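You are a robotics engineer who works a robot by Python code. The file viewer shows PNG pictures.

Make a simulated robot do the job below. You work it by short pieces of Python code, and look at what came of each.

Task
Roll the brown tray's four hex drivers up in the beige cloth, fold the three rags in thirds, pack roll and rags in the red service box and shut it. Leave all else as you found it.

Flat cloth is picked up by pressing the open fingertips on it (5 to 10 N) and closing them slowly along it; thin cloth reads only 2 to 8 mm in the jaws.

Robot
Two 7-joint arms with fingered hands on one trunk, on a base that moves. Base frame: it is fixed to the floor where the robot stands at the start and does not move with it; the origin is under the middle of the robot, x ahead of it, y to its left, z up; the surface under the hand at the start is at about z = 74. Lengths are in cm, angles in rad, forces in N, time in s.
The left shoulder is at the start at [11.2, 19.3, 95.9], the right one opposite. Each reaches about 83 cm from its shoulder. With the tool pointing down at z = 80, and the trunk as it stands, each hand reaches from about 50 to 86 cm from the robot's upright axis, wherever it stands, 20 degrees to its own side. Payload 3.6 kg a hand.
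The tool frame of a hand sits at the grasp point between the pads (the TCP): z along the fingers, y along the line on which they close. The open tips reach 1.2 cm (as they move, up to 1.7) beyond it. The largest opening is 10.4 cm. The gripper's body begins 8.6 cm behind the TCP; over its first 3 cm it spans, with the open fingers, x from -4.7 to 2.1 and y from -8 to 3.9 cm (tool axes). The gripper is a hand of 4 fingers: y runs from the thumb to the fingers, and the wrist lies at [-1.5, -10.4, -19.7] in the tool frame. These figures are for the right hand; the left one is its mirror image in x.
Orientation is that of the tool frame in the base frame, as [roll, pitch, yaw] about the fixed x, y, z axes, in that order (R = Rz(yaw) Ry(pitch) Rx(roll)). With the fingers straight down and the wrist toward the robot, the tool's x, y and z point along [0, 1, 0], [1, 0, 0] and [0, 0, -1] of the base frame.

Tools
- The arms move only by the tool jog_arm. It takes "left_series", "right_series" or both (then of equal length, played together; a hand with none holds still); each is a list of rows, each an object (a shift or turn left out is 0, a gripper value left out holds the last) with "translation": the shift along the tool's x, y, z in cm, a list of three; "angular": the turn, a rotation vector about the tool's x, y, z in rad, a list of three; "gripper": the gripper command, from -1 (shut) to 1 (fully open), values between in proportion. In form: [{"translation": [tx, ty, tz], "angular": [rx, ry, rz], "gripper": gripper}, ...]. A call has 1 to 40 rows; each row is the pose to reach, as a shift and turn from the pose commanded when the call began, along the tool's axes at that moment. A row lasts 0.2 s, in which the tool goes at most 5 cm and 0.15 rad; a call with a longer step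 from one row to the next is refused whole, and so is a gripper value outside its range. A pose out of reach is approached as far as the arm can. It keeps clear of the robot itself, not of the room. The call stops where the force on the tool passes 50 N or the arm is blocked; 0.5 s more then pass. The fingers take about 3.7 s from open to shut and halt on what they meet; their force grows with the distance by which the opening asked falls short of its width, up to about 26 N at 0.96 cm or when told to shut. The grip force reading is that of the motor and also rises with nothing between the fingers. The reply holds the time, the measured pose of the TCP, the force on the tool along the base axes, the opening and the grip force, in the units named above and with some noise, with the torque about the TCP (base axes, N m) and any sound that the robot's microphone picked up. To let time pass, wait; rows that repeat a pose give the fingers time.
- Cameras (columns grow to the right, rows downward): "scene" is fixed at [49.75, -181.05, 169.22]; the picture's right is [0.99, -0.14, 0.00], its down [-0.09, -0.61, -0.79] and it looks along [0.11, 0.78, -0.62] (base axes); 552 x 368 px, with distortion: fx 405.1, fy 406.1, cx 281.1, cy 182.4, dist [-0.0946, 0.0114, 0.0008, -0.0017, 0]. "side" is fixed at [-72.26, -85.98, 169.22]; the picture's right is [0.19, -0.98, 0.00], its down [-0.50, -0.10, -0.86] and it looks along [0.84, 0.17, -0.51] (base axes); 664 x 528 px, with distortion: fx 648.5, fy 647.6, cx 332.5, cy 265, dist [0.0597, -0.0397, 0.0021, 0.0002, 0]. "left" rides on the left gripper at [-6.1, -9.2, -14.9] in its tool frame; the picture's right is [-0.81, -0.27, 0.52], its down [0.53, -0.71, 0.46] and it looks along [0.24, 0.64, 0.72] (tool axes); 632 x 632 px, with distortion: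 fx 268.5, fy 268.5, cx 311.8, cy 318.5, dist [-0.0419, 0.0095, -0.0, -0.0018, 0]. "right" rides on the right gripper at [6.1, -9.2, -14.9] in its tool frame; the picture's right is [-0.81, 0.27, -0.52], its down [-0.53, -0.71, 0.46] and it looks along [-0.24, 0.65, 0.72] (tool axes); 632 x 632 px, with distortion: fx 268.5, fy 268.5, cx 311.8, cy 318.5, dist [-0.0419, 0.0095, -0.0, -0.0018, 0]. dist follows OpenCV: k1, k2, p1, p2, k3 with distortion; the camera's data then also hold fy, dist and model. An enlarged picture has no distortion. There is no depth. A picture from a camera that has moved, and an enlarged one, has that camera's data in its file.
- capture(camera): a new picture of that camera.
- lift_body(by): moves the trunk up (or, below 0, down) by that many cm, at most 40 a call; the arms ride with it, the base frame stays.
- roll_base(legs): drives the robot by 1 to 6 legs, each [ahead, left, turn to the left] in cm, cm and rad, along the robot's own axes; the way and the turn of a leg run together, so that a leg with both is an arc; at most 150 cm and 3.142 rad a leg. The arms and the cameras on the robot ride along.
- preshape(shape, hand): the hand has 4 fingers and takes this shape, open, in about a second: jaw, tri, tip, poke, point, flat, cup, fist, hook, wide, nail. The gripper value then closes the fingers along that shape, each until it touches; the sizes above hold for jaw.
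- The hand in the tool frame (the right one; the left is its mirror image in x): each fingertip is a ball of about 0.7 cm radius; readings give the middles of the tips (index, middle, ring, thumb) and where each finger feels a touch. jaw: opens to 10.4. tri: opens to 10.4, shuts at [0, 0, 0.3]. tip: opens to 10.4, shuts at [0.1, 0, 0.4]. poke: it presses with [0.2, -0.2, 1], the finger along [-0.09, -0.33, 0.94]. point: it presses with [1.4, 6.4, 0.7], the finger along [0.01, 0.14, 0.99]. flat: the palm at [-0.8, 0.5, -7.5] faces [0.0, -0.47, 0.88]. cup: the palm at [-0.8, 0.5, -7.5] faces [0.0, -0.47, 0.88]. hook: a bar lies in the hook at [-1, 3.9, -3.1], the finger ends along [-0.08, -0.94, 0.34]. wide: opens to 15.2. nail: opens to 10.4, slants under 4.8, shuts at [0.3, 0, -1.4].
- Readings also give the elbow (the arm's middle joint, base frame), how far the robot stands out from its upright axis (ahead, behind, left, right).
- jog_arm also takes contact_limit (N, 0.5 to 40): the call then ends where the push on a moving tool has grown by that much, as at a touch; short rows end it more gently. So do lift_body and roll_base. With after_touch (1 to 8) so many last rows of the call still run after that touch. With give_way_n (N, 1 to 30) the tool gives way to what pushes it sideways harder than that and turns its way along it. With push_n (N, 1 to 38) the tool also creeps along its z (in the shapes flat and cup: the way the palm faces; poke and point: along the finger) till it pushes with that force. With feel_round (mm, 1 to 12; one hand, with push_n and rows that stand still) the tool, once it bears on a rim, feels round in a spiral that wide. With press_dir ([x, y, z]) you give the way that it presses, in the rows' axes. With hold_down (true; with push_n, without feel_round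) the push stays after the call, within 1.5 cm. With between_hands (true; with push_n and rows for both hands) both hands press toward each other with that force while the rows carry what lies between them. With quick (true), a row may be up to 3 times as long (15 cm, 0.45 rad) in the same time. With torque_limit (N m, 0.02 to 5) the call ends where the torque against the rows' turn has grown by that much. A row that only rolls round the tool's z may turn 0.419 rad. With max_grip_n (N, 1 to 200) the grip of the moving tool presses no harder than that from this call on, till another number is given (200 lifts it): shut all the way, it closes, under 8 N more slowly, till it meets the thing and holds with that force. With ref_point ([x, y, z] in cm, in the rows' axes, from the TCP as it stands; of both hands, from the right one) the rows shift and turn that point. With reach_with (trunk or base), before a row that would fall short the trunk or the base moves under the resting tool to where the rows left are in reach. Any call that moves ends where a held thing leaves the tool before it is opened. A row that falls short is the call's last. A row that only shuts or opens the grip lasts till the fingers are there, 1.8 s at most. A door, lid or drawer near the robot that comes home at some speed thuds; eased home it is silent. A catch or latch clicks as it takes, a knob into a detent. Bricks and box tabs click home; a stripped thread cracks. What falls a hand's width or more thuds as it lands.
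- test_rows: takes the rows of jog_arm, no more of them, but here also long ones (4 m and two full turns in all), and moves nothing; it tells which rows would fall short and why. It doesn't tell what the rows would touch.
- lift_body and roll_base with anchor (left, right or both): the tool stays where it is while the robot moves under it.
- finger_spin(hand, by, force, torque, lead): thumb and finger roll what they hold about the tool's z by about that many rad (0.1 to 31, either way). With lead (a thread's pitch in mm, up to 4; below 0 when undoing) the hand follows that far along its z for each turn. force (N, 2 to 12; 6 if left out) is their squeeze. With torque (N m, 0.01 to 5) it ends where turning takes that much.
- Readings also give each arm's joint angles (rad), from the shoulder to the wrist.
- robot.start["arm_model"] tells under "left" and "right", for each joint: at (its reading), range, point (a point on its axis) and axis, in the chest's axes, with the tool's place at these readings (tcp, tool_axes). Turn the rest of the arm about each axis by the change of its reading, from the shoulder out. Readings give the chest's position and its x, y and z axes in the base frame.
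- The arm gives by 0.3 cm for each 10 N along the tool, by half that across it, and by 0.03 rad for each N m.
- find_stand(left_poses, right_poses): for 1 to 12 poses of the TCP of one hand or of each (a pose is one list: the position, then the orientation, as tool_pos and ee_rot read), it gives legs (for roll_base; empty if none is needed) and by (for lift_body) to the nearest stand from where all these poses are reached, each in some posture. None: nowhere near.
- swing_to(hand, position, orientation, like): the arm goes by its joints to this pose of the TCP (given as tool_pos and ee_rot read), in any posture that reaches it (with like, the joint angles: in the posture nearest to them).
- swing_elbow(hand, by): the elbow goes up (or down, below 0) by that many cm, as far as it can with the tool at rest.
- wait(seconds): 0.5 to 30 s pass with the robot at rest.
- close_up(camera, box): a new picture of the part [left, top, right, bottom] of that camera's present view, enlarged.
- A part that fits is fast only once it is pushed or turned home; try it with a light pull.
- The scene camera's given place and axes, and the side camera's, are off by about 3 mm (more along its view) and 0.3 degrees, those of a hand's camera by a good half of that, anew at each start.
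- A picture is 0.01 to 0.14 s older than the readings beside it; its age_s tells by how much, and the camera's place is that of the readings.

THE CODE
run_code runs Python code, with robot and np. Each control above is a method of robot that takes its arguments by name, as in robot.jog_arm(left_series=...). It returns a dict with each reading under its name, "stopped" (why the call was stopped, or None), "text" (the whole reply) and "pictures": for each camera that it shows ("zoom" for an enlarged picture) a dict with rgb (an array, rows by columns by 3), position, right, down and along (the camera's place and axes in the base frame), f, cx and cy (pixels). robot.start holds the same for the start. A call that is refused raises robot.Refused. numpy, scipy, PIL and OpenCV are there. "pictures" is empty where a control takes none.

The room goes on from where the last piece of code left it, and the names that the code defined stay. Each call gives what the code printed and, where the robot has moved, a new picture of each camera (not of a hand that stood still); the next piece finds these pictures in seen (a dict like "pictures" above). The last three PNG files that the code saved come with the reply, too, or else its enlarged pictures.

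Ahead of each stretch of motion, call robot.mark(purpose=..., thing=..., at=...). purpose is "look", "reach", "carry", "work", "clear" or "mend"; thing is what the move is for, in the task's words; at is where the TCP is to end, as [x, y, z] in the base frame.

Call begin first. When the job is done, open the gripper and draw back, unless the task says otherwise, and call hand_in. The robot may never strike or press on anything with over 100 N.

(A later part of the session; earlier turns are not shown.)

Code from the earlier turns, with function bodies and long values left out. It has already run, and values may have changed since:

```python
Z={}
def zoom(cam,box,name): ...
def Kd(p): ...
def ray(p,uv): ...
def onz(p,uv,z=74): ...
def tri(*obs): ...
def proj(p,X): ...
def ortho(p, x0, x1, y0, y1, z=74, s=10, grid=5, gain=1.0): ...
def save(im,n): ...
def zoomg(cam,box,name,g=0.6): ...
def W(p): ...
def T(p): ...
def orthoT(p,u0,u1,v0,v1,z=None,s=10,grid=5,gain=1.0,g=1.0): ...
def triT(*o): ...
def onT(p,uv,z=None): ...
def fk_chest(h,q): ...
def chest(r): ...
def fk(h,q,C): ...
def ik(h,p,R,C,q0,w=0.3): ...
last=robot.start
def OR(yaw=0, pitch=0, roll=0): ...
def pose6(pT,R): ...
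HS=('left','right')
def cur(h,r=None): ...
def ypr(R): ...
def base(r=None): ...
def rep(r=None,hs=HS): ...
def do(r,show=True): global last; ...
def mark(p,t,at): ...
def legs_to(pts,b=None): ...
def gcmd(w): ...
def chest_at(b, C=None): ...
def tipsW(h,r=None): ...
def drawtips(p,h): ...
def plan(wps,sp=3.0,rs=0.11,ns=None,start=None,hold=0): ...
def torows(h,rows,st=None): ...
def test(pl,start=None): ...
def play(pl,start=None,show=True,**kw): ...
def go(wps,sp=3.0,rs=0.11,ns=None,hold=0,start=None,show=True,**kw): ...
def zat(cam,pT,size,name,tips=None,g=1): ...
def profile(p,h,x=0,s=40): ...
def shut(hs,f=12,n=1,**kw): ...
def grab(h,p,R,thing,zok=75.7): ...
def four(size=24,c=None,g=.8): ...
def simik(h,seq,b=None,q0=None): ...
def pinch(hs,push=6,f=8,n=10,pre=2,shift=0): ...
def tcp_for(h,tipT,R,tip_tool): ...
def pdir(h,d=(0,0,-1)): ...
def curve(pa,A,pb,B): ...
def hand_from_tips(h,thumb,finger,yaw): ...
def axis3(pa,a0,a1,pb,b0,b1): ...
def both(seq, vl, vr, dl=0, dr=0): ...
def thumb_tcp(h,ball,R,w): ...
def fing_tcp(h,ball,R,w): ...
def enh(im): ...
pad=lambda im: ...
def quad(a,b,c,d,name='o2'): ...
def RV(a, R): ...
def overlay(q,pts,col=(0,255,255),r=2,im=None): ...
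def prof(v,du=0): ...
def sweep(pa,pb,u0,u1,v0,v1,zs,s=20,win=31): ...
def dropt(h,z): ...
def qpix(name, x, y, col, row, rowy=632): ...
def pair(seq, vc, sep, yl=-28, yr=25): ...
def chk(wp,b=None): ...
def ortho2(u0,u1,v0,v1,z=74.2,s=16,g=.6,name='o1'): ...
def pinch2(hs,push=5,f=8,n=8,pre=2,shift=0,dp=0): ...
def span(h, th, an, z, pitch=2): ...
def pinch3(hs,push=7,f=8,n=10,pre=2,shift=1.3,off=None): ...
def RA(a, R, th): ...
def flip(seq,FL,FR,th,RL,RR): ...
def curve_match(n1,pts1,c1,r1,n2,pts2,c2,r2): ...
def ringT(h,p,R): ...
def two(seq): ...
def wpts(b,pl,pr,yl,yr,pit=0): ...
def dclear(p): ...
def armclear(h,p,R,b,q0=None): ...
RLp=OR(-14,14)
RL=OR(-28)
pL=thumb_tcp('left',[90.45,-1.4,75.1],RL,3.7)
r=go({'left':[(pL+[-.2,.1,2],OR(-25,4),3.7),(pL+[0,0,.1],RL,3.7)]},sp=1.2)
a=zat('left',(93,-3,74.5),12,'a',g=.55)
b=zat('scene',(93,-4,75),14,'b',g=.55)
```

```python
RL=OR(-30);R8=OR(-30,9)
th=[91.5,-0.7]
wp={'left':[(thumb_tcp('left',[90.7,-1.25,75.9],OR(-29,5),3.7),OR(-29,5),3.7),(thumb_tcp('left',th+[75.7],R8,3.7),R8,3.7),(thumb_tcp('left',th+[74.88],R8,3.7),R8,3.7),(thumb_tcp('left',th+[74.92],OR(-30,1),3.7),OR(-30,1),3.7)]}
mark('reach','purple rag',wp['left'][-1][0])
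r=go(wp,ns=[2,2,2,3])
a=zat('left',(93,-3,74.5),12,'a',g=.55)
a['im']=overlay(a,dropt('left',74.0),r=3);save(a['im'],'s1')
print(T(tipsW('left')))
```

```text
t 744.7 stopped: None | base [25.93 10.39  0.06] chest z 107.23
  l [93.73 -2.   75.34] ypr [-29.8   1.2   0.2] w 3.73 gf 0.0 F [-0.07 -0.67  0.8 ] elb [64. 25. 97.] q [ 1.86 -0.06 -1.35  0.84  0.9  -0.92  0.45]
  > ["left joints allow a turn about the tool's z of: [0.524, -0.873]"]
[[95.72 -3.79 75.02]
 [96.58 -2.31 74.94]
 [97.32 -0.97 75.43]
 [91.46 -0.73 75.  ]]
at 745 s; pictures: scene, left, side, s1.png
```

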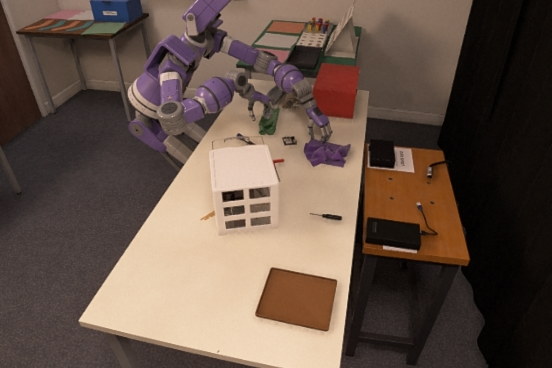

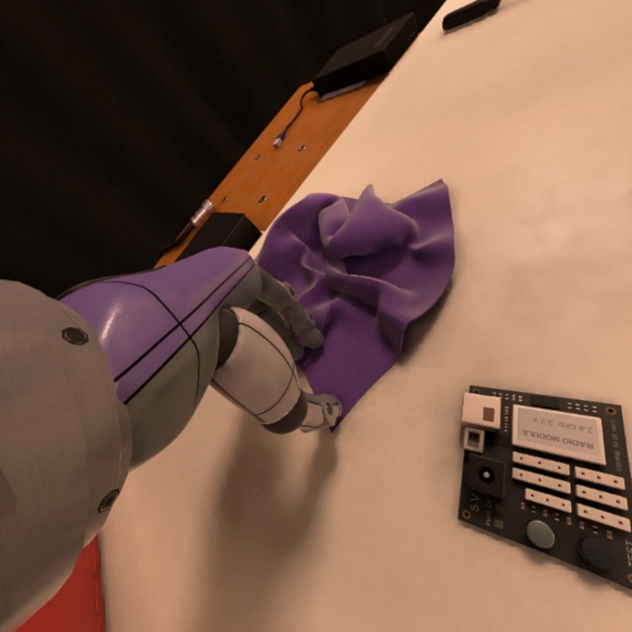

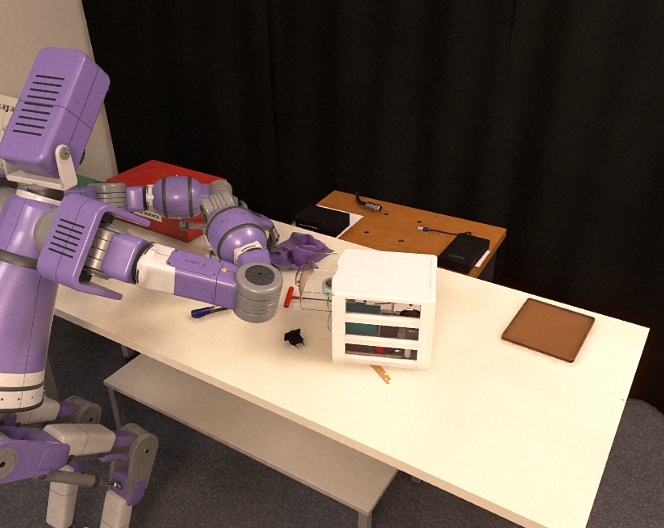

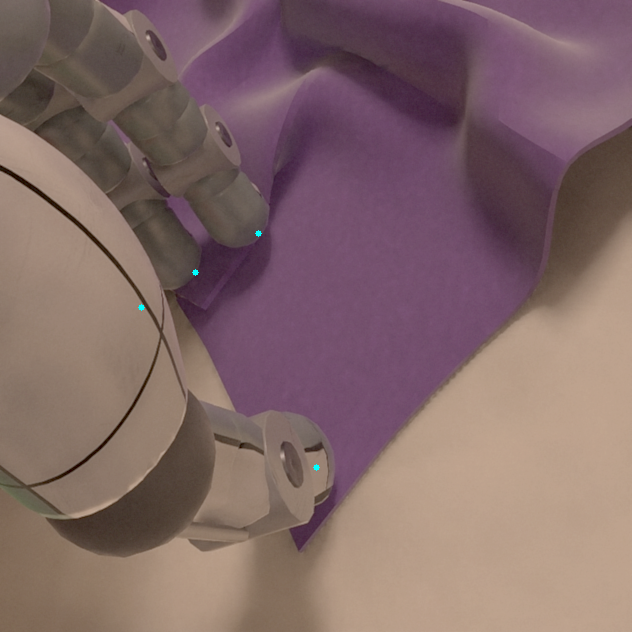

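```python
def thp(x,y,yaw,pit,z=74.86,w=3.7,h='left'):
    R=OR(yaw,pit);return (thumb_tcp(h,[x,y,z],R,w),R,w)
wp={'left':[thp(91.46,-.73,-30,20)]}
mark('work','purple rag',thp(84,14,-14,20)[0])
r=go(wp,ns=[4],show=False)
print(T(tipsW('left')),T(last['left_ft_force']))
wp={'left':[thp(88.3,2.0,-25,20),thp(85.8,7.5,-18,20),thp(83.8,14,-12,20)]}
r=go(wp,sp=1.5,push_n=2,press_dir=pdir('left'))
a=zat('left',(90,4,74.5),26,'a',g=.55);b=zat('scene',(92,2,75),26,'b',g=.55)
save(a['im'],'s1');save(b['im'],'s2')
ortho2(78,106,-14,20,z=74.1,s=17)
print(T(tipsW('left')))
```

```text
[[95.38 -3.7  76.65]
 [96.12 -2.39 76.57]
 [96.88 -0.81 77.02]
 [91.37 -0.77 74.96]] [-0.61  0.2   2.1 ]
t 749.2 stopped: None | base [25.93 10.39  0.06] chest z 107.23
  l [86.1  13.54 76.19] ypr [-12.2  20.1   0. ] w 3.72 gf 0.1 F [ 0.23 -1.19  2.5 ] elb [57. 44. 89.] q [ 1.47  0.57 -1.19  1.89  0.15 -1.15  1.09]
  > ["left joints allow a turn about the tool's z of: [1.047, -1.92]"]
[[88.5  12.44 76.74]
 [88.81 13.91 76.66]
 [89.06 15.64 77.11]
 [83.71 14.07 74.96]]
at 749 s; pictures: scene, left, side, s1.png, s2.png, o1.png
```

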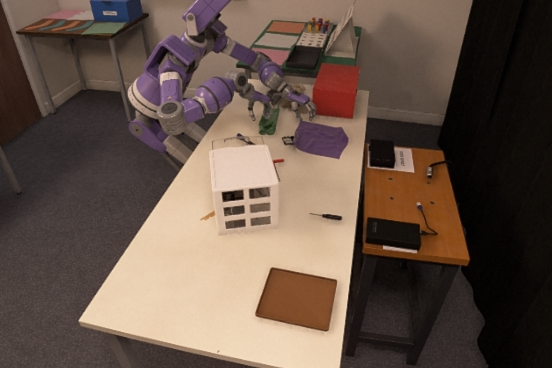

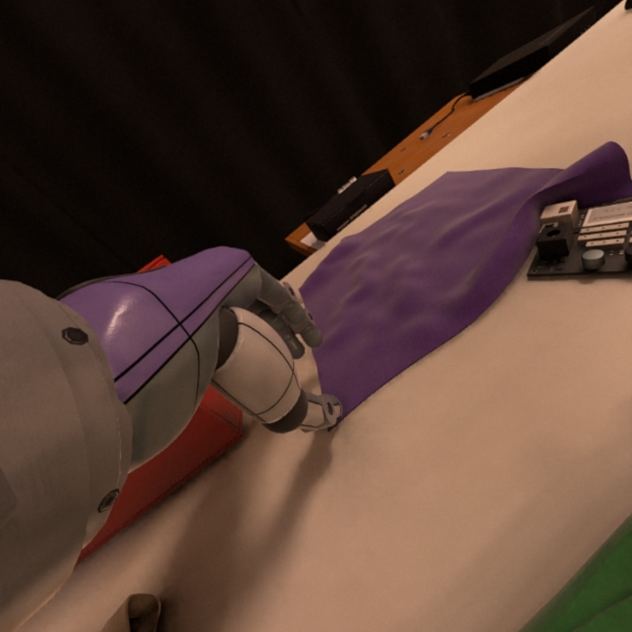

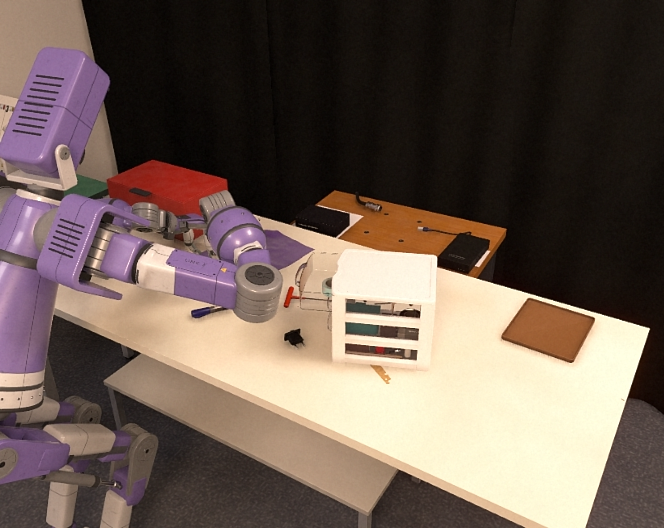

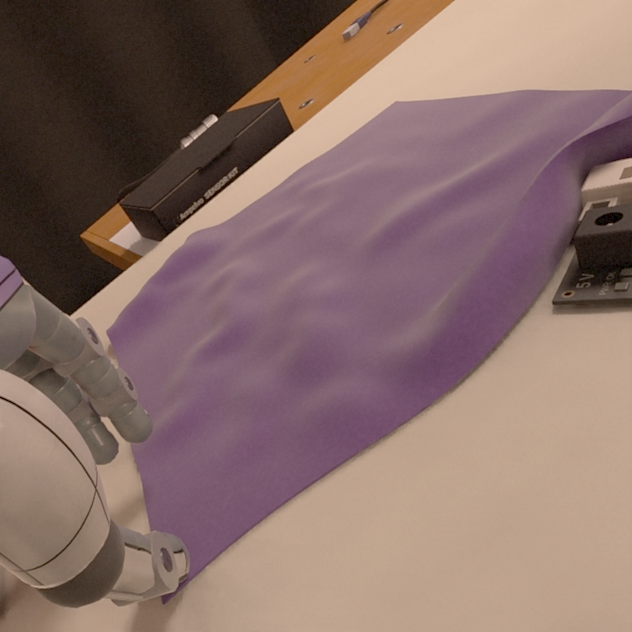

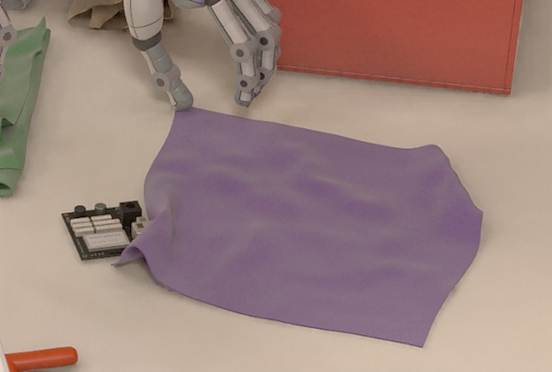

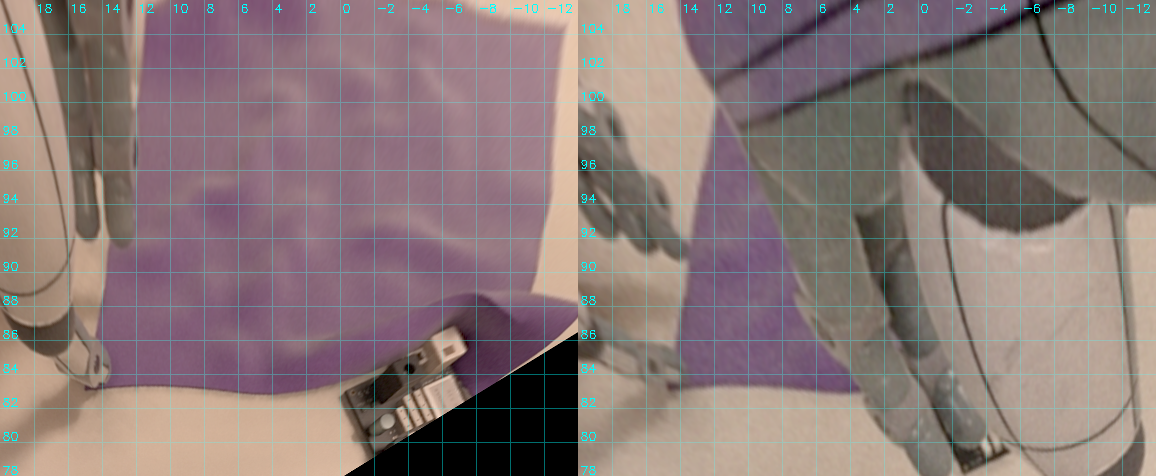

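```python
RR=OR(25)
for p in [(78,-9,86),(86,-9.5,84),(92,-8,76)]:
    print('R',armclear('right',p,RR,base()))
wp={'left':[thp(83.75,14.05,-19,10,74.92),thp(83.75,14.05,-25,1,74.92)],
    'right':[((78,-8,85.5),OR(35),3.7),((86,-9,83.5),RR,3.7)]}
mark('reach','purple rag',[86,-9,83.5])
r=go(wp,sp=2.2)
a=zat('right',(86,-8,75),16,'a',g=.55);b=zat('left',(86,-8,75),16,'b',g=.55);c=zat('scene',(86,-8,75),14,'c',g=.55);d=zat('left',(86,13,75),12,'d',g=.55)
d['im']=overlay(d,dropt('left',74.0),r=3)
quad(a,b,c,d)
```

```text
R (np.float64(8.5), np.float64(0.0), array([ 1.58,  1.06, -0.86,  2.11,  1.11, -1.28,  0.49]), array([ 50., -35.,  98.]), array([ 35.,  -9., 106.]))
R (np.float64(6.7), np.float64(0.0), array([ 1.65,  0.89, -0.92,  1.76,  1.1 , -1.22,  0.3 ]), array([ 54., -32.,  97.]), array([ 35.,  -9., 106.]))
R (np.float64(8.9), np.float64(0.0), array([ 1.62,  0.69, -1.  ,  1.4 ,  1.03, -1.04,  0.15]), array([ 57., -27.,  94.]), array([ 35.,  -9., 106.]))
t 751.7 stopped: None | base [25.93 10.39  0.06] chest z 107.19
  l [86.1  12.95 75.32] ypr [-25.    1.   -0.4] w 3.61 gf 0.0 F [ 0.39 -0.18  2.9 ] elb [60. 42. 93.] q [ 1.66  0.51 -1.22  1.66  0.74 -1.14  0.67]
  r [85.97 -9.06 83.52] ypr [24.8  0.1  0. ] w 3.7 gf 0.1 F [ 0.13 -0.06  0.7 ] elb [ 54. -31.  96.] q [ 1.63  0.87 -0.91  1.76  1.08 -1.22  0.3 ]
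  > ["left joints allow a turn about the tool's z of: [1.745, -2.269]", "right joints allow a turn about the tool's z of: [2.967, -1.92]"]
at 752 s; pictures: scene, right, left, side, o2.png
```

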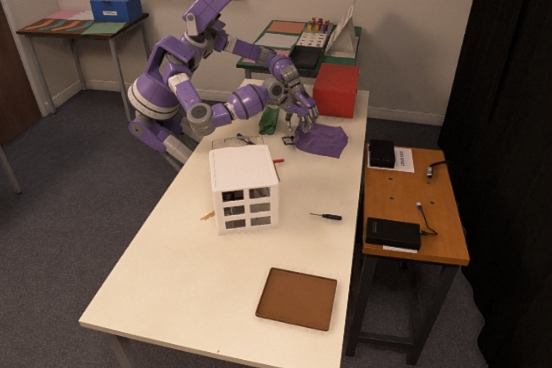

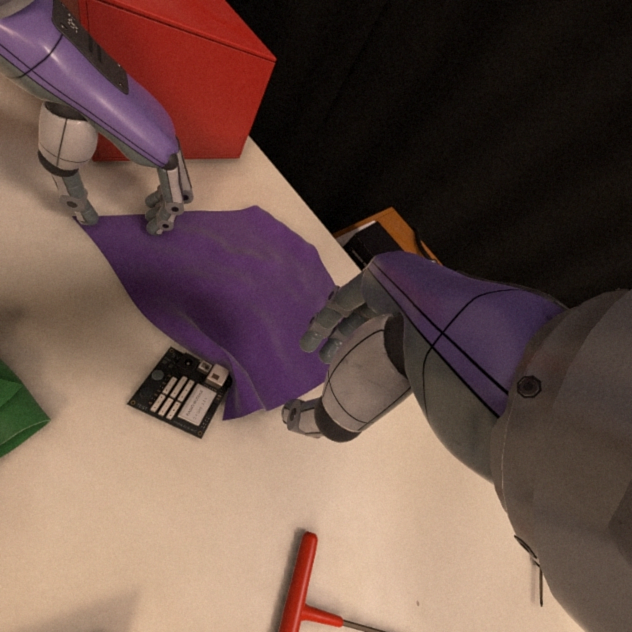

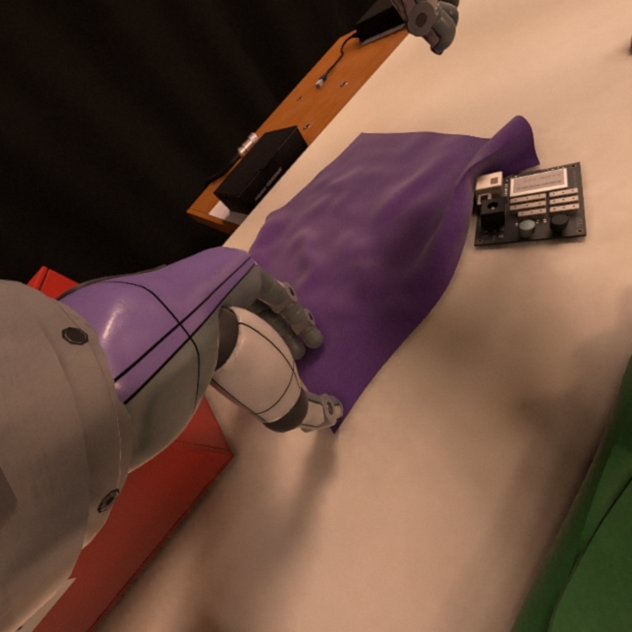

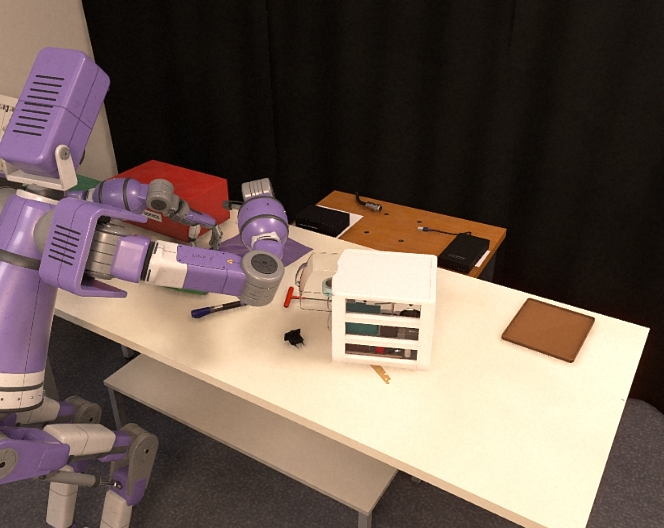

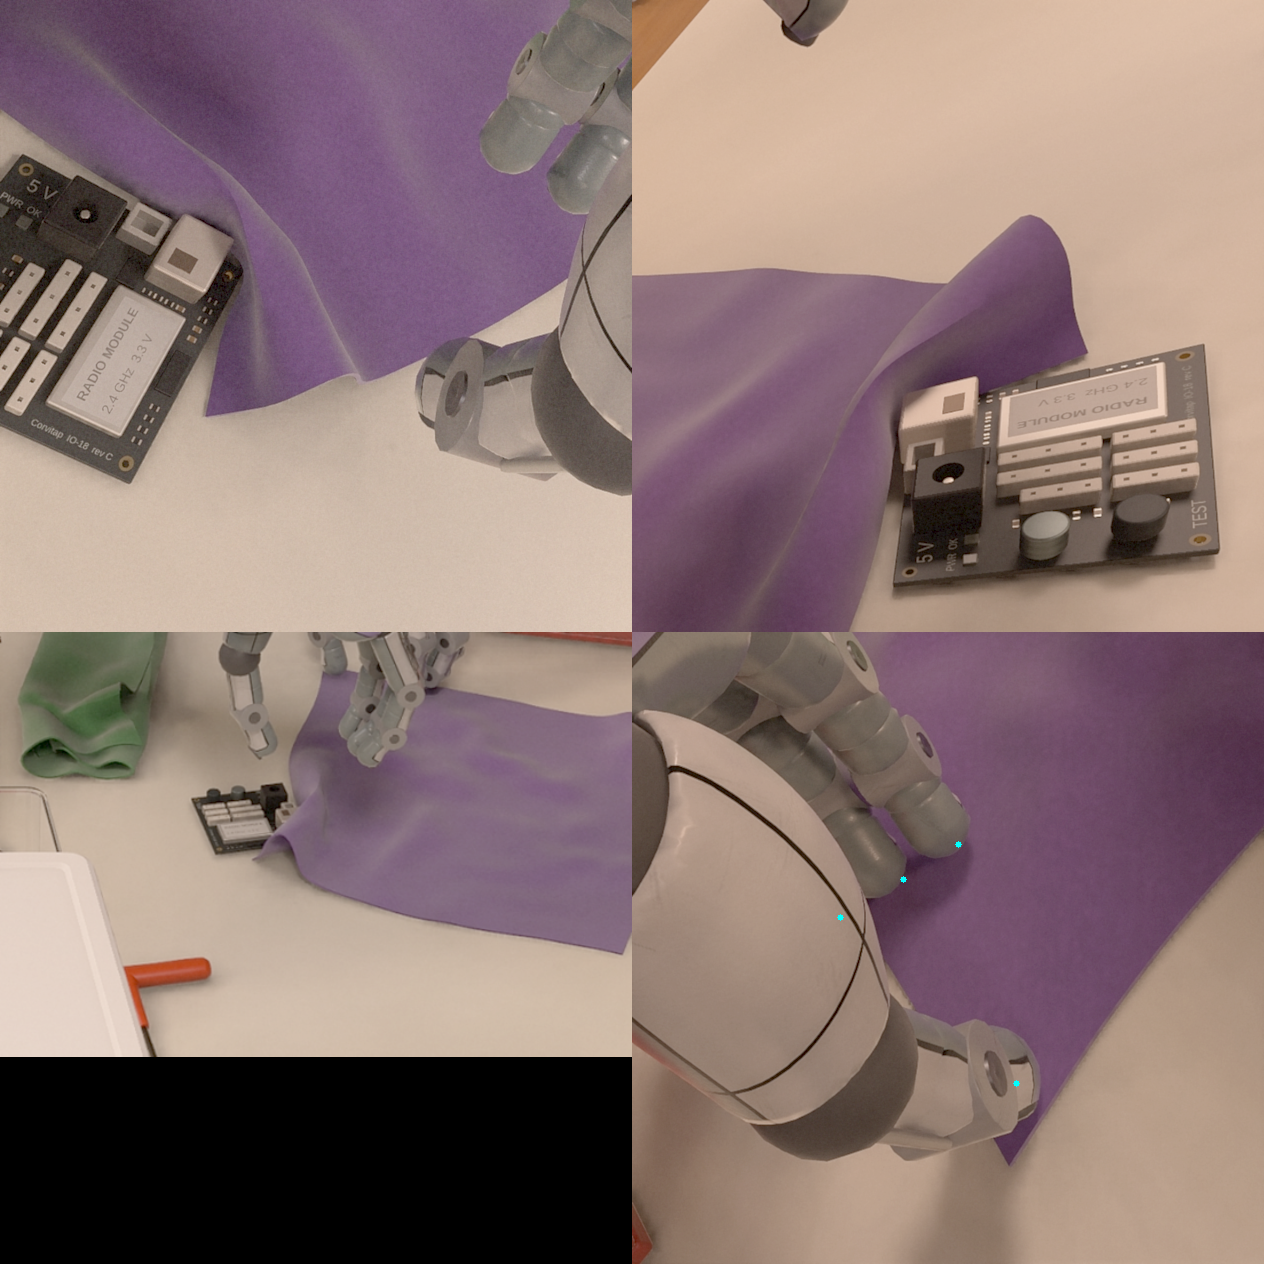

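```python
for uv in [(207,415),(365,380),(470,335),(565,277)]: print(uv,onT(Z['a'],uv,74.0))
p0=thp(89.0,-9.0,25,0,75.0,h='right');p1=thp(94.6,-7.2,35,0,75.0,h='right')
print(armclear('right',p0[0],p0[1],base()),armclear('right',p1[0],p1[1],base()))
mark('work','purple rag',p1[0])
r=go({'right':[(p0[0]+[-.8,0,4],p0[1],3.7),p0]},sp=1.6)
r=go({'right':[p1]},ns=[9],push_n=2)
a=zat('right',(90,-7,75),18,'a',g=.55);b=zat('left',(90,-7,75),18,'b',g=.55);c=zat('scene',(92,0,75),26,'c',g=.55);d=zat('left',(86,13,75),12,'d',g=.55)
d['im']=overlay(d,dropt('left',74.0),r=3)
quad(a,b,c,d)
```

```text
(207, 415) [82.65 -8.17 74.  ]
(365, 380) [ 86.34 -10.16  74.  ]
(470, 335) [ 89.69 -11.29  74.  ]
(565, 277) [ 93.72 -12.13  74.  ]
(np.float64(8.9), np.float64(0.0), array([ 1.59,  0.7 , -0.98,  1.43,  1.01, -1.04,  0.16]), array([ 57., -27.,  93.]), array([ 35.,  -9., 106.])) (np.float64(12.1), np.float64(0.0), array([ 1.7 ,  0.48, -0.95,  1.01,  1.18, -1.02, -0.28]), array([ 61., -21.,  94.]), array([ 35.,  -9., 106.]))
t 754.0 stopped: None | base [25.93 10.39  0.06] chest z 107.21
  r [91.3  -7.9  75.33] ypr [24.9  0.   0.1] w 3.7 gf 0.0 F [0.02 0.22 0.8 ] elb [ 57. -27.  93.] q [ 1.59  0.7  -0.98  1.43  1.01 -1.04  0.17]
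  > ["right joints allow a turn about the tool's z of: [2.269, -1.047]"]
t 756.3 stopped: None | base [25.93 10.39  0.06] chest z 107.21
  r [96.73 -5.7  75.28] ypr [35.1 -0.2 -0.1] w 3.86 gf 0.1 F [-0.28 -0.1   1.1 ] elb [ 61. -21.  95.] q [ 1.71  0.48 -0.97  1.    1.19 -1.01 -0.28]
  > ["right joints allow a turn about the tool's z of: [1.92, -0.349]"]
at 756 s; pictures: scene, right, side, o2.png
```

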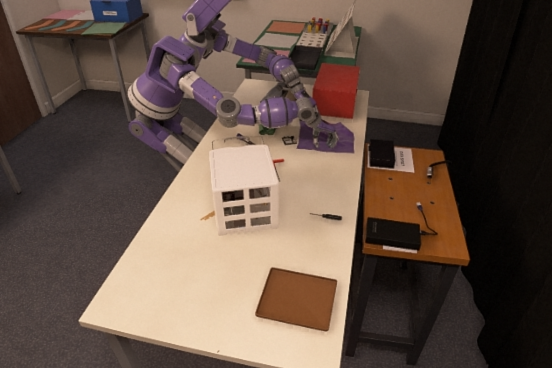

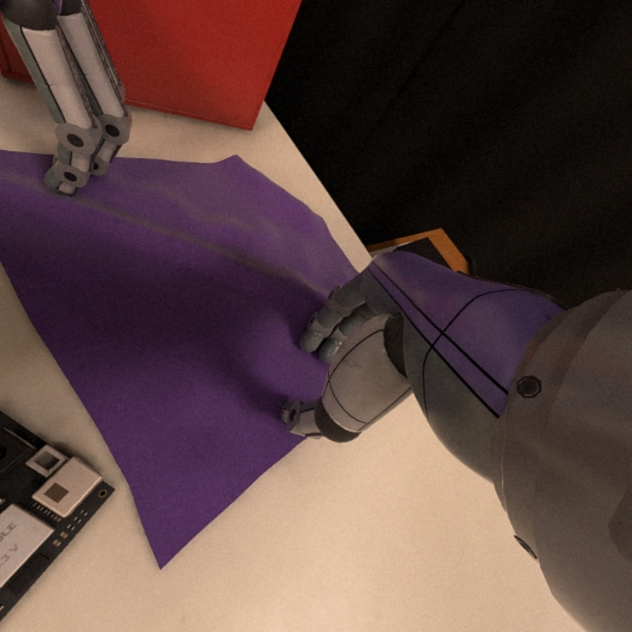

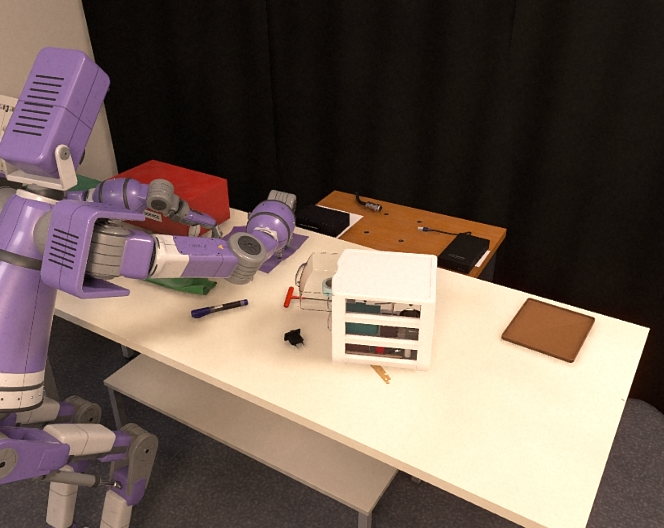

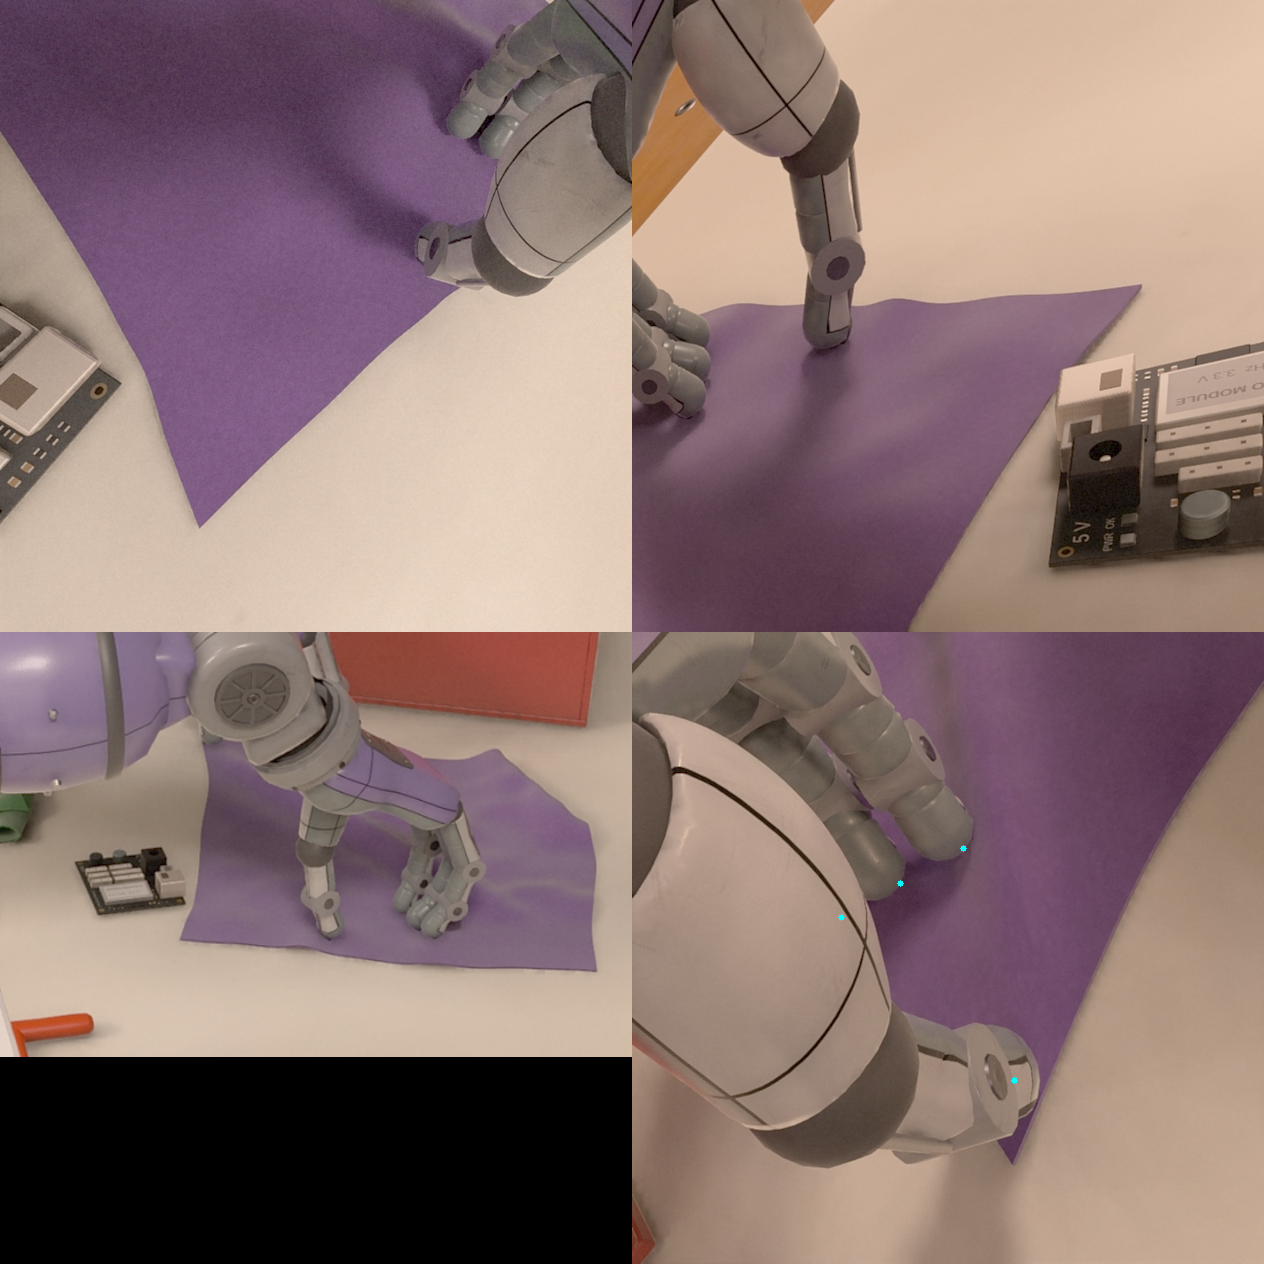

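```python
for uv in [(200,527),(150,385),(75,250),(370,358),(460,288),(121,383),(0,520)]: print(uv,onT(Z['a'],uv,74.0))
print('connector top',triT(qpix('a',98,362,0,0),qpix('b',1060,370,1,0)))
print('corner',triT(qpix('a',200,527,0,0),qpix('b',1141,285,1,0)))
for uv in [(1014,1165),(1080,1005),(1180,805)]:
    p,q=qpix('d',*uv,1,1);print(onT(p,q,74.0))
```

```text
(200, 527) [85.75 -9.78 74.  ]
(150, 385) [85.87 -6.31 74.  ]
(75, 250) [85.49 -2.3  74.  ]
(370, 358) [90.97 -9.23 74.  ]
(460, 288) [94.99 -9.32 74.  ]
(121, 383) [85.38 -5.89 74.  ]
(0, 520) [82.89 -7.03 74.  ]
connector top (array([85.28, -5.15, 75.28]), array([0.11, 0.11]))
corner (array([85.82, -9.73, 74.01]), array([0.09, 0.09]))
[82.72 15.13 74.  ]
[83.6  12.26 74.  ]
[84.52  8.1  74.  ]
at 756 s; pictures: none, as the robot has not moved
```

```python
p1=thp(86.6,-8.9,27,1,75.0,h='right')
print(armclear('right',p1[0],p1[1],base()))
p,R=cur('right')
mark('reach','purple rag',p1[0])
r=go({'right':[(p+[-.3,0,1.8],R,3.7),(p1[0]+[.8,0,2.3],p1[1],3.7),(p1[0]+[0,0,1.0],p1[1],3.7),p1]},sp=1.5)
a=zat('right',(88,-7.5,75),12,'a',g=.55);d=zat('left',(86,13,75),12,'d',g=.55)
d['im']=overlay(d,dropt('left',74.0),r=3);a['im']=overlay(a,dropt('right',74.0),r=3)
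save(np.hstack([d['im'],a['im']]),'s1')
```

```text
(np.float64(8.2), np.float64(0.0), array([ 1.51,  0.75, -0.92,  1.56,  0.99, -1.05,  0.17]), array([ 55., -29.,  92.]), array([ 35.,  -9., 106.]))
t 758.8 stopped: None | base [25.93 10.39  0.06] chest z 107.21
  r [88.87 -7.79 75.34] ypr [26.8  1.1 -0.1] w 3.86 gf 0.0 F [0.  0.  1.3] elb [ 55. -29.  93.] q [ 1.52  0.76 -0.94  1.57  0.99 -1.04  0.19]
  > ["right joints allow a turn about the tool's z of: [2.618, -1.396]"]
at 759 s; pictures: scene, right, side, s1.png
```

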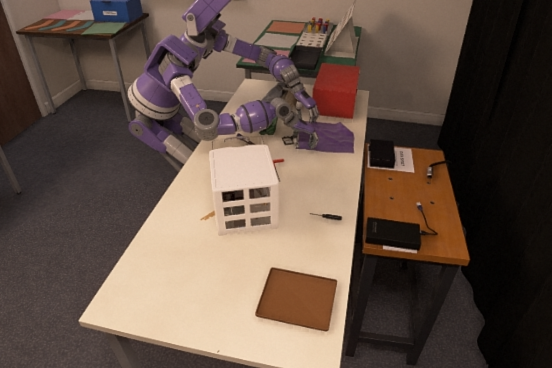

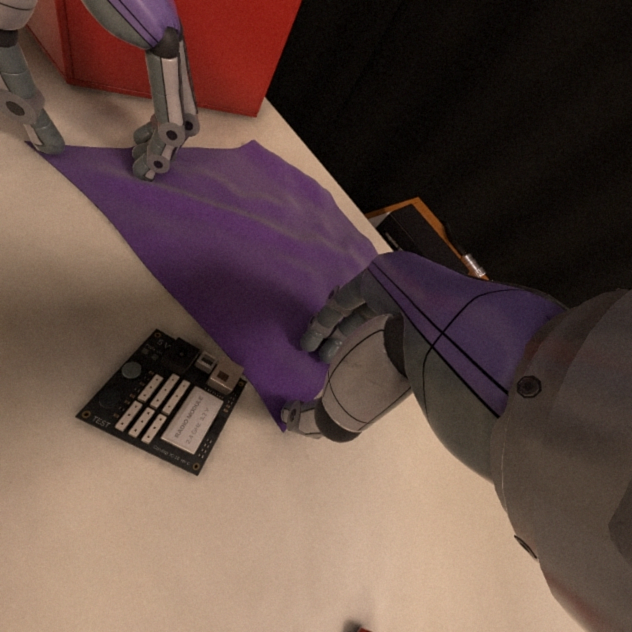

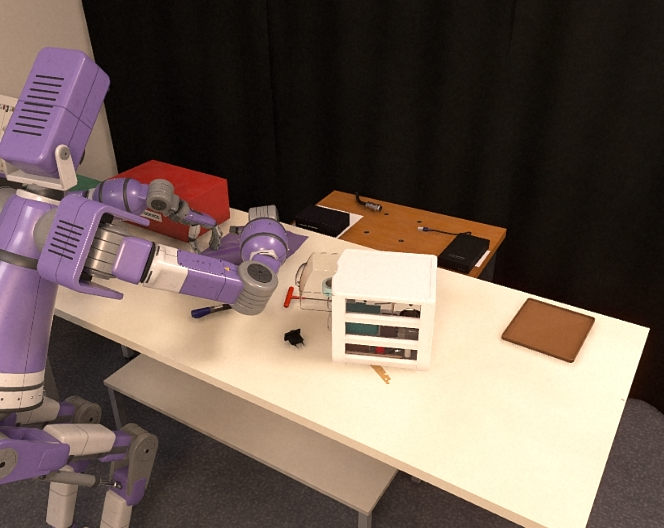

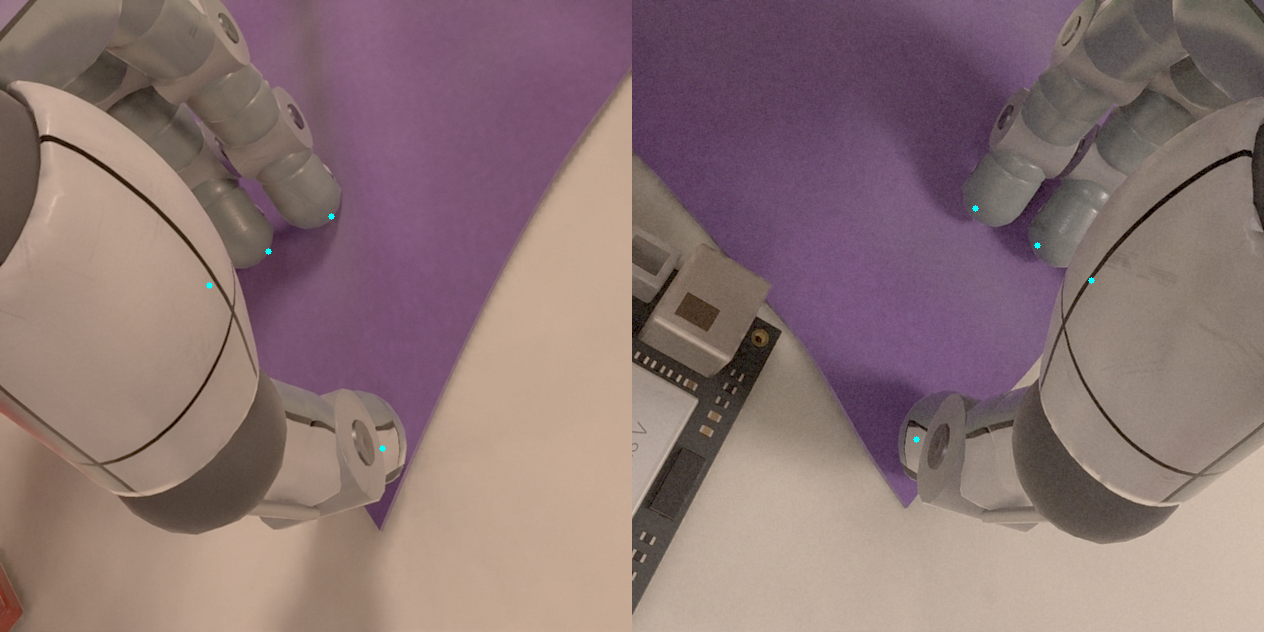

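```python
mark('work','purple rag',[88,12,75.2])
r=pinch3(HS,push=6.5,n=9,shift=2.1)
pl,RL=cur('left');pr,RR=cur('right')
r=go({'left':[(pl+[0,0,.6],RL,0),(pl+[0,-.1,4.5],RL,0)],'right':[(pr+[0,0,.6],RR,0),(pr+[0,.1,4.5],RR,0)]},ns=[3,4],max_grip_n=12)
a=zat('left',(88,11,78),13,'a',g=.55);b=zat('right',(88,11,78),13,'b',g=.55);c=zat('left',(91,-6,78),13,'c',g=.55);d=zat('right',(91,-6,78),13,'d',g=.55)
quad(a,b,c,d)
```

```text
t 761.7 stopped: None | base [25.93 10.39  0.06] chest z 107.22
  l [88.07 12.02 75.06] ypr [-25.    1.4  -0.3] w 0.95 gf 7.7 F [-0.36 -0.46  7.4 ] elb [61. 41. 93.] q [ 1.67  0.45 -1.21  1.55  0.75 -1.1   0.63]
  r [90.79 -6.74 75.41] ypr [26.7  1.3 -0.2] w 0.0 gf 6.9 F [0.19 0.92 7.2 ] elb [ 57. -27.  93.] q [ 1.55  0.69 -0.95  1.47  0.99 -1.04  0.15]
  > ["left joints allow a turn about the tool's z of: [1.571, -2.094]", "right joints allow a turn about the tool's z of: [2.269, -1.222]"]
t 763.5 stopped: None | base [25.93 10.39  0.06] chest z 107.21
  l [88.03 11.96 79.18] ypr [-25.    1.1  -0.3] w 0.35 gf 11.9 F [ 0.08 -0.5   0.4 ] elb [62. 41. 94.] q [ 1.73  0.46 -1.17  1.59  0.8  -1.2   0.62]
  r [90.79 -6.7  79.46] ypr [26.8  1.1 -0.1] w 0.0 gf 11.8 F [-0.11  0.6   0.4 ] elb [ 57. -27.  94.] q [ 1.61  0.7  -0.92  1.51  1.02 -1.13  0.17]
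  > ["left joints allow a turn about the tool's z of: [1.571, -2.094]", "right joints allow a turn about the tool's z of: [2.443, -1.222]"]
at 764 s; pictures: scene, right, left, side, o2.png
```

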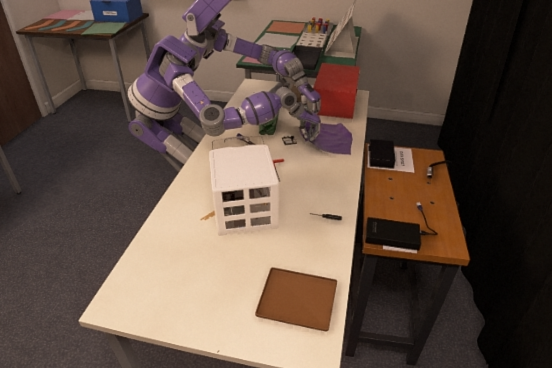

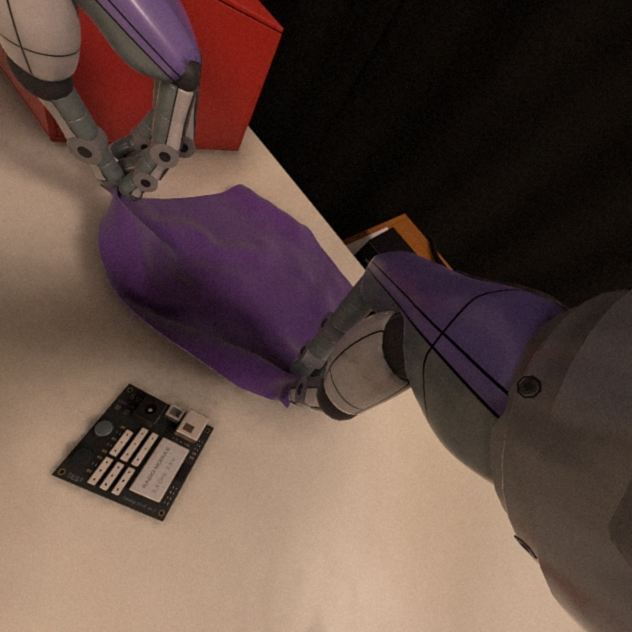

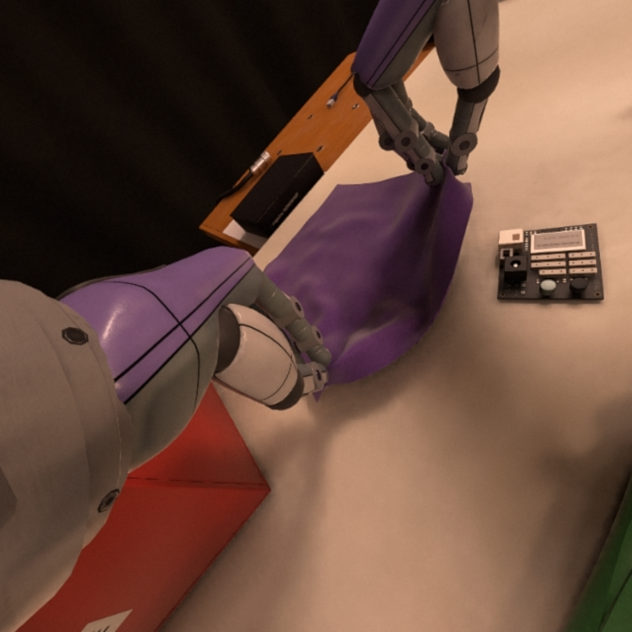

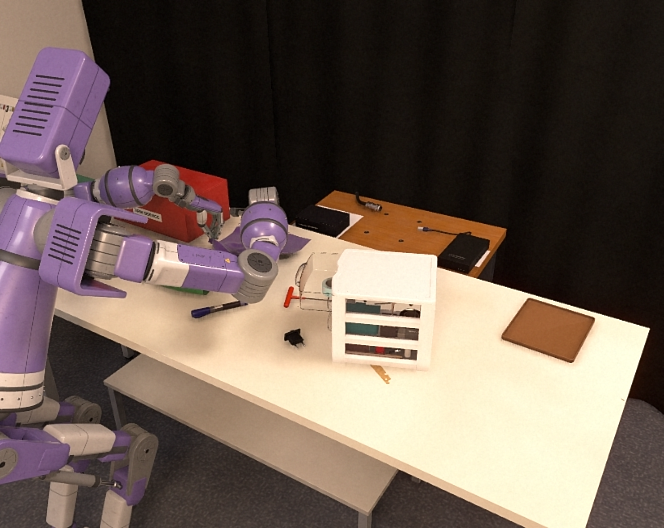

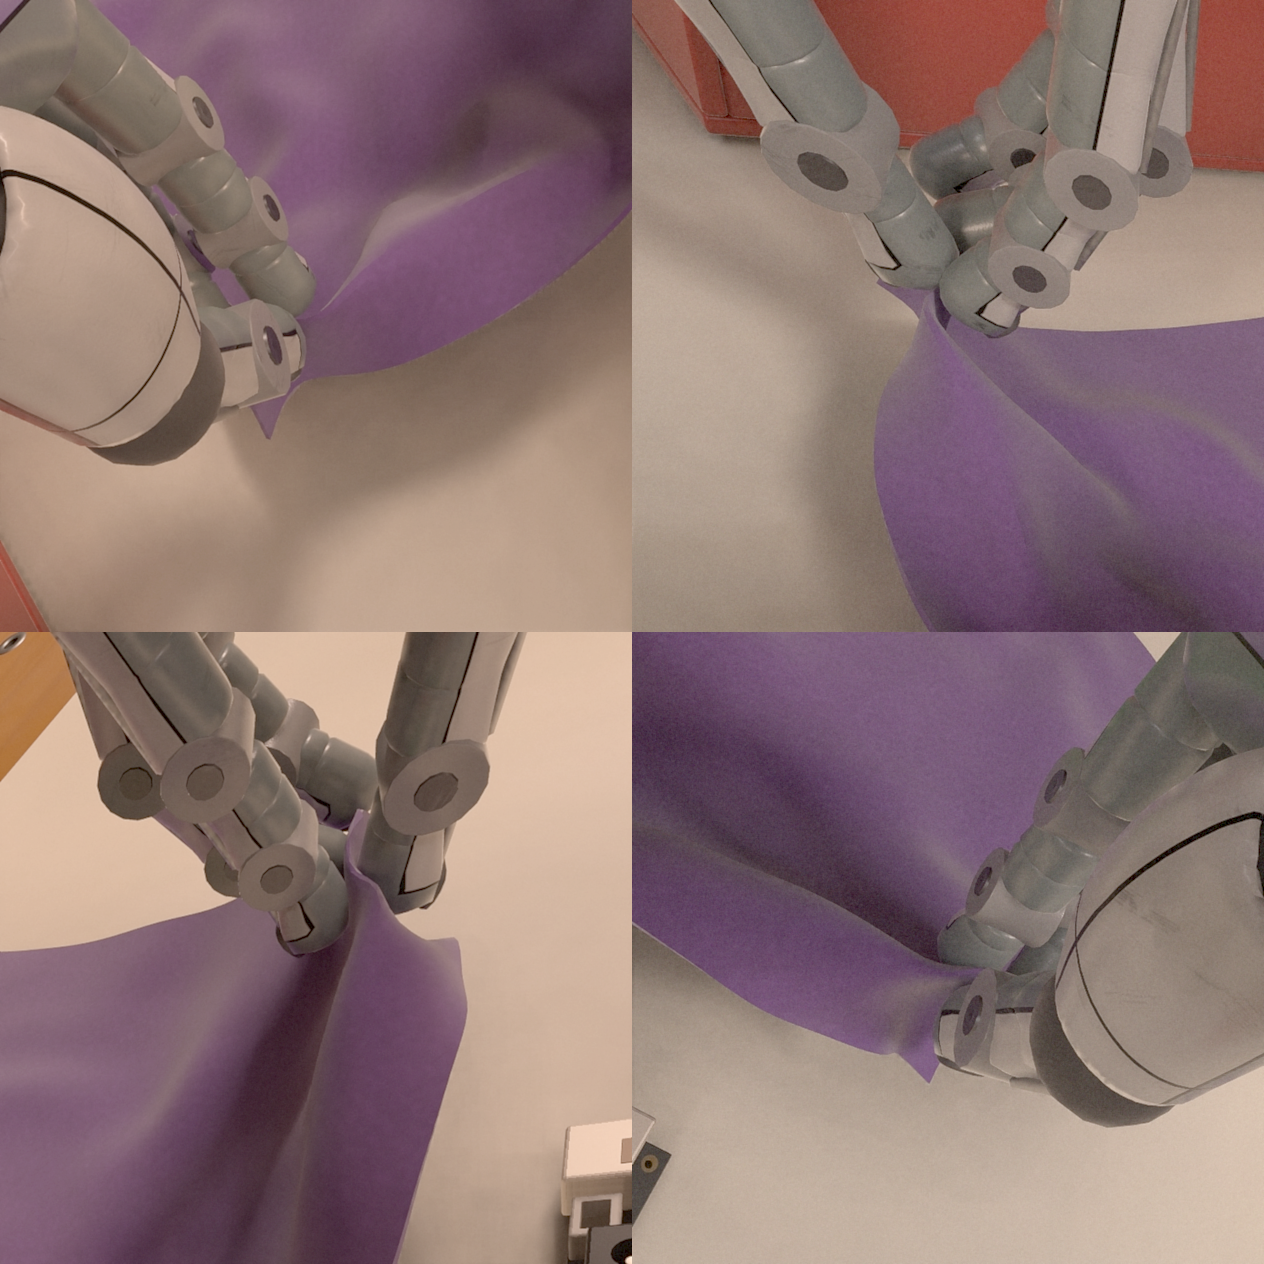

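```python
RL=OR(-26);RR=OR(24)
wp={'left':[((88.6,12.6,86),OR(-25,1),0),((88.8,13.0,93),RL,0),((87.5,13.5,98.5),RL,0),((85,14.5,100),RL,0)],
    'right':[((90.6,-6.3,86),OR(26,1),0),((89.8,-6.1,93),RR,0),((87.7,-5.7,98.5),RR,0),((85,-4.7,100),RR,0)]}
for a in wp['right']: print(armclear('right',a[0],a[1],base()))
chk(wp)
mark('carry','purple rag',wp['left'][-1][0])
r=go(wp,sp=2.0)
a=zat('left',(85,5,88),34,'a',g=.55);b=zat('right',(85,5,88),34,'b',g=.55);c=zat('scene',(85,5,88),34,'c',g=.55);d=zat('side',(85,5,88),40,'d',g=.55)
quad(a,b,c,d)
```

```text
(np.float64(8.9), np.float64(0.0), array([ 1.73,  0.7 , -0.89,  1.56,  1.06, -1.27,  0.22]), array([ 58., -27.,  97.]), array([ 35.,  -9., 106.]))
(np.float64(10.5), np.float64(0.0), array([ 1.87,  0.68, -0.87,  1.57,  1.11, -1.43,  0.28]), array([ 60., -27., 100.]), array([ 35.,  -9., 106.]))
(np.float64(12.2), np.float64(0.0), array([ 1.97,  0.69, -0.85,  1.62,  1.17, -1.55,  0.33]), array([ 60., -27., 103.]), array([ 35.,  -9., 106.]))
(np.float64(12.3), np.float64(0.0), array([ 1.98,  0.71, -0.84,  1.73,  1.2 , -1.61,  0.42]), array([ 60., -28., 103.]), array([ 35.,  -9., 106.]))
  l [88.6 12.6 86. ] [-25.   1.   0.] q [ 1.85  0.46 -1.12  1.6   0.91 -1.31  0.59] err 0.0 0.00 elb [63. 41. 98.] wr [ 79.  19. 106.]
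  l [88.8 13.  93. ] [-26.  -0.   0.] q [ 1.98  0.43 -1.06  1.55  1.03 -1.43  0.53] err 0.0 0.00 elb [ 64.  40. 102.] wr [ 80.  19. 113.]
  l [87.5 13.5 98.5] [-26.  -0.   0.] q [ 2.07  0.43 -1.02  1.57  1.1  -1.53  0.54] err 0.0 0.00 elb [ 64.  40. 105.] wr [ 79.  19. 118.]
  l [ 85.   14.5 100. ] [-26.  -0.   0.] q [ 2.08  0.48 -0.99  1.67  1.14 -1.59  0.59] err 0.0 0.00 elb [ 64.  42. 105.] wr [ 76.  20. 120.]
  r [90.6 -6.3 86. ] [26.  1.  0.] q [ 1.73  0.7  -0.89  1.56  1.06 -1.27  0.22] err 0.0 0.00 elb [ 58. -27.  97.] wr [ 82. -12. 106.]
  r [89.8 -6.1 93. ] [24. -0.  0.] q [ 1.87  0.68 -0.87  1.57  1.11 -1.44  0.28] err 0.0 0.00 elb [ 60. -27. 100.] wr [ 81. -12. 113.]
  r [87.7 -5.7 98.5] [24. -0.  0.] q [ 1.96  0.69 -0.84  1.62  1.17 -1.56  0.33] err 0.0 0.00 elb [ 60. -27. 103.] wr [ 79. -11. 118.]
  r [ 85.   -4.7 100. ] [24. -0.  0.] q [ 1.98  0.71 -0.83  1.73  1.19 -1.62  0.42] err 0.0 0.00 elb [ 60. -28. 103.] wr [ 76. -10. 120.]
t 767.0 stopped: None | base [25.93 10.39  0.06] chest z 107.21
  l [85.05 14.45 99.9 ] ypr [-25.9  -0.2  -0.1] w 0.22 gf 12.2 F [-0.34 -0.23  0.  ] elb [ 64.  42. 105.] q [ 2.09  0.48 -1.    1.67  1.14 -1.58  0.59]
  r [ 85.04  -4.78 100.  ] ypr [24.  -0.1  0.4] w 0.0 gf 12.4 F [0.02 0.22 0.6 ] elb [ 60. -27. 103.] q [ 1.97  0.7  -0.81  1.72  1.19 -1.62  0.41]
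  > ["left joints allow a turn about the tool's z of: [1.745, -2.269]", "right joints allow a turn about the tool's z of: [2.443, -1.571]"]
at 770 s; pictures: scene, right, left, side, o2.png
```

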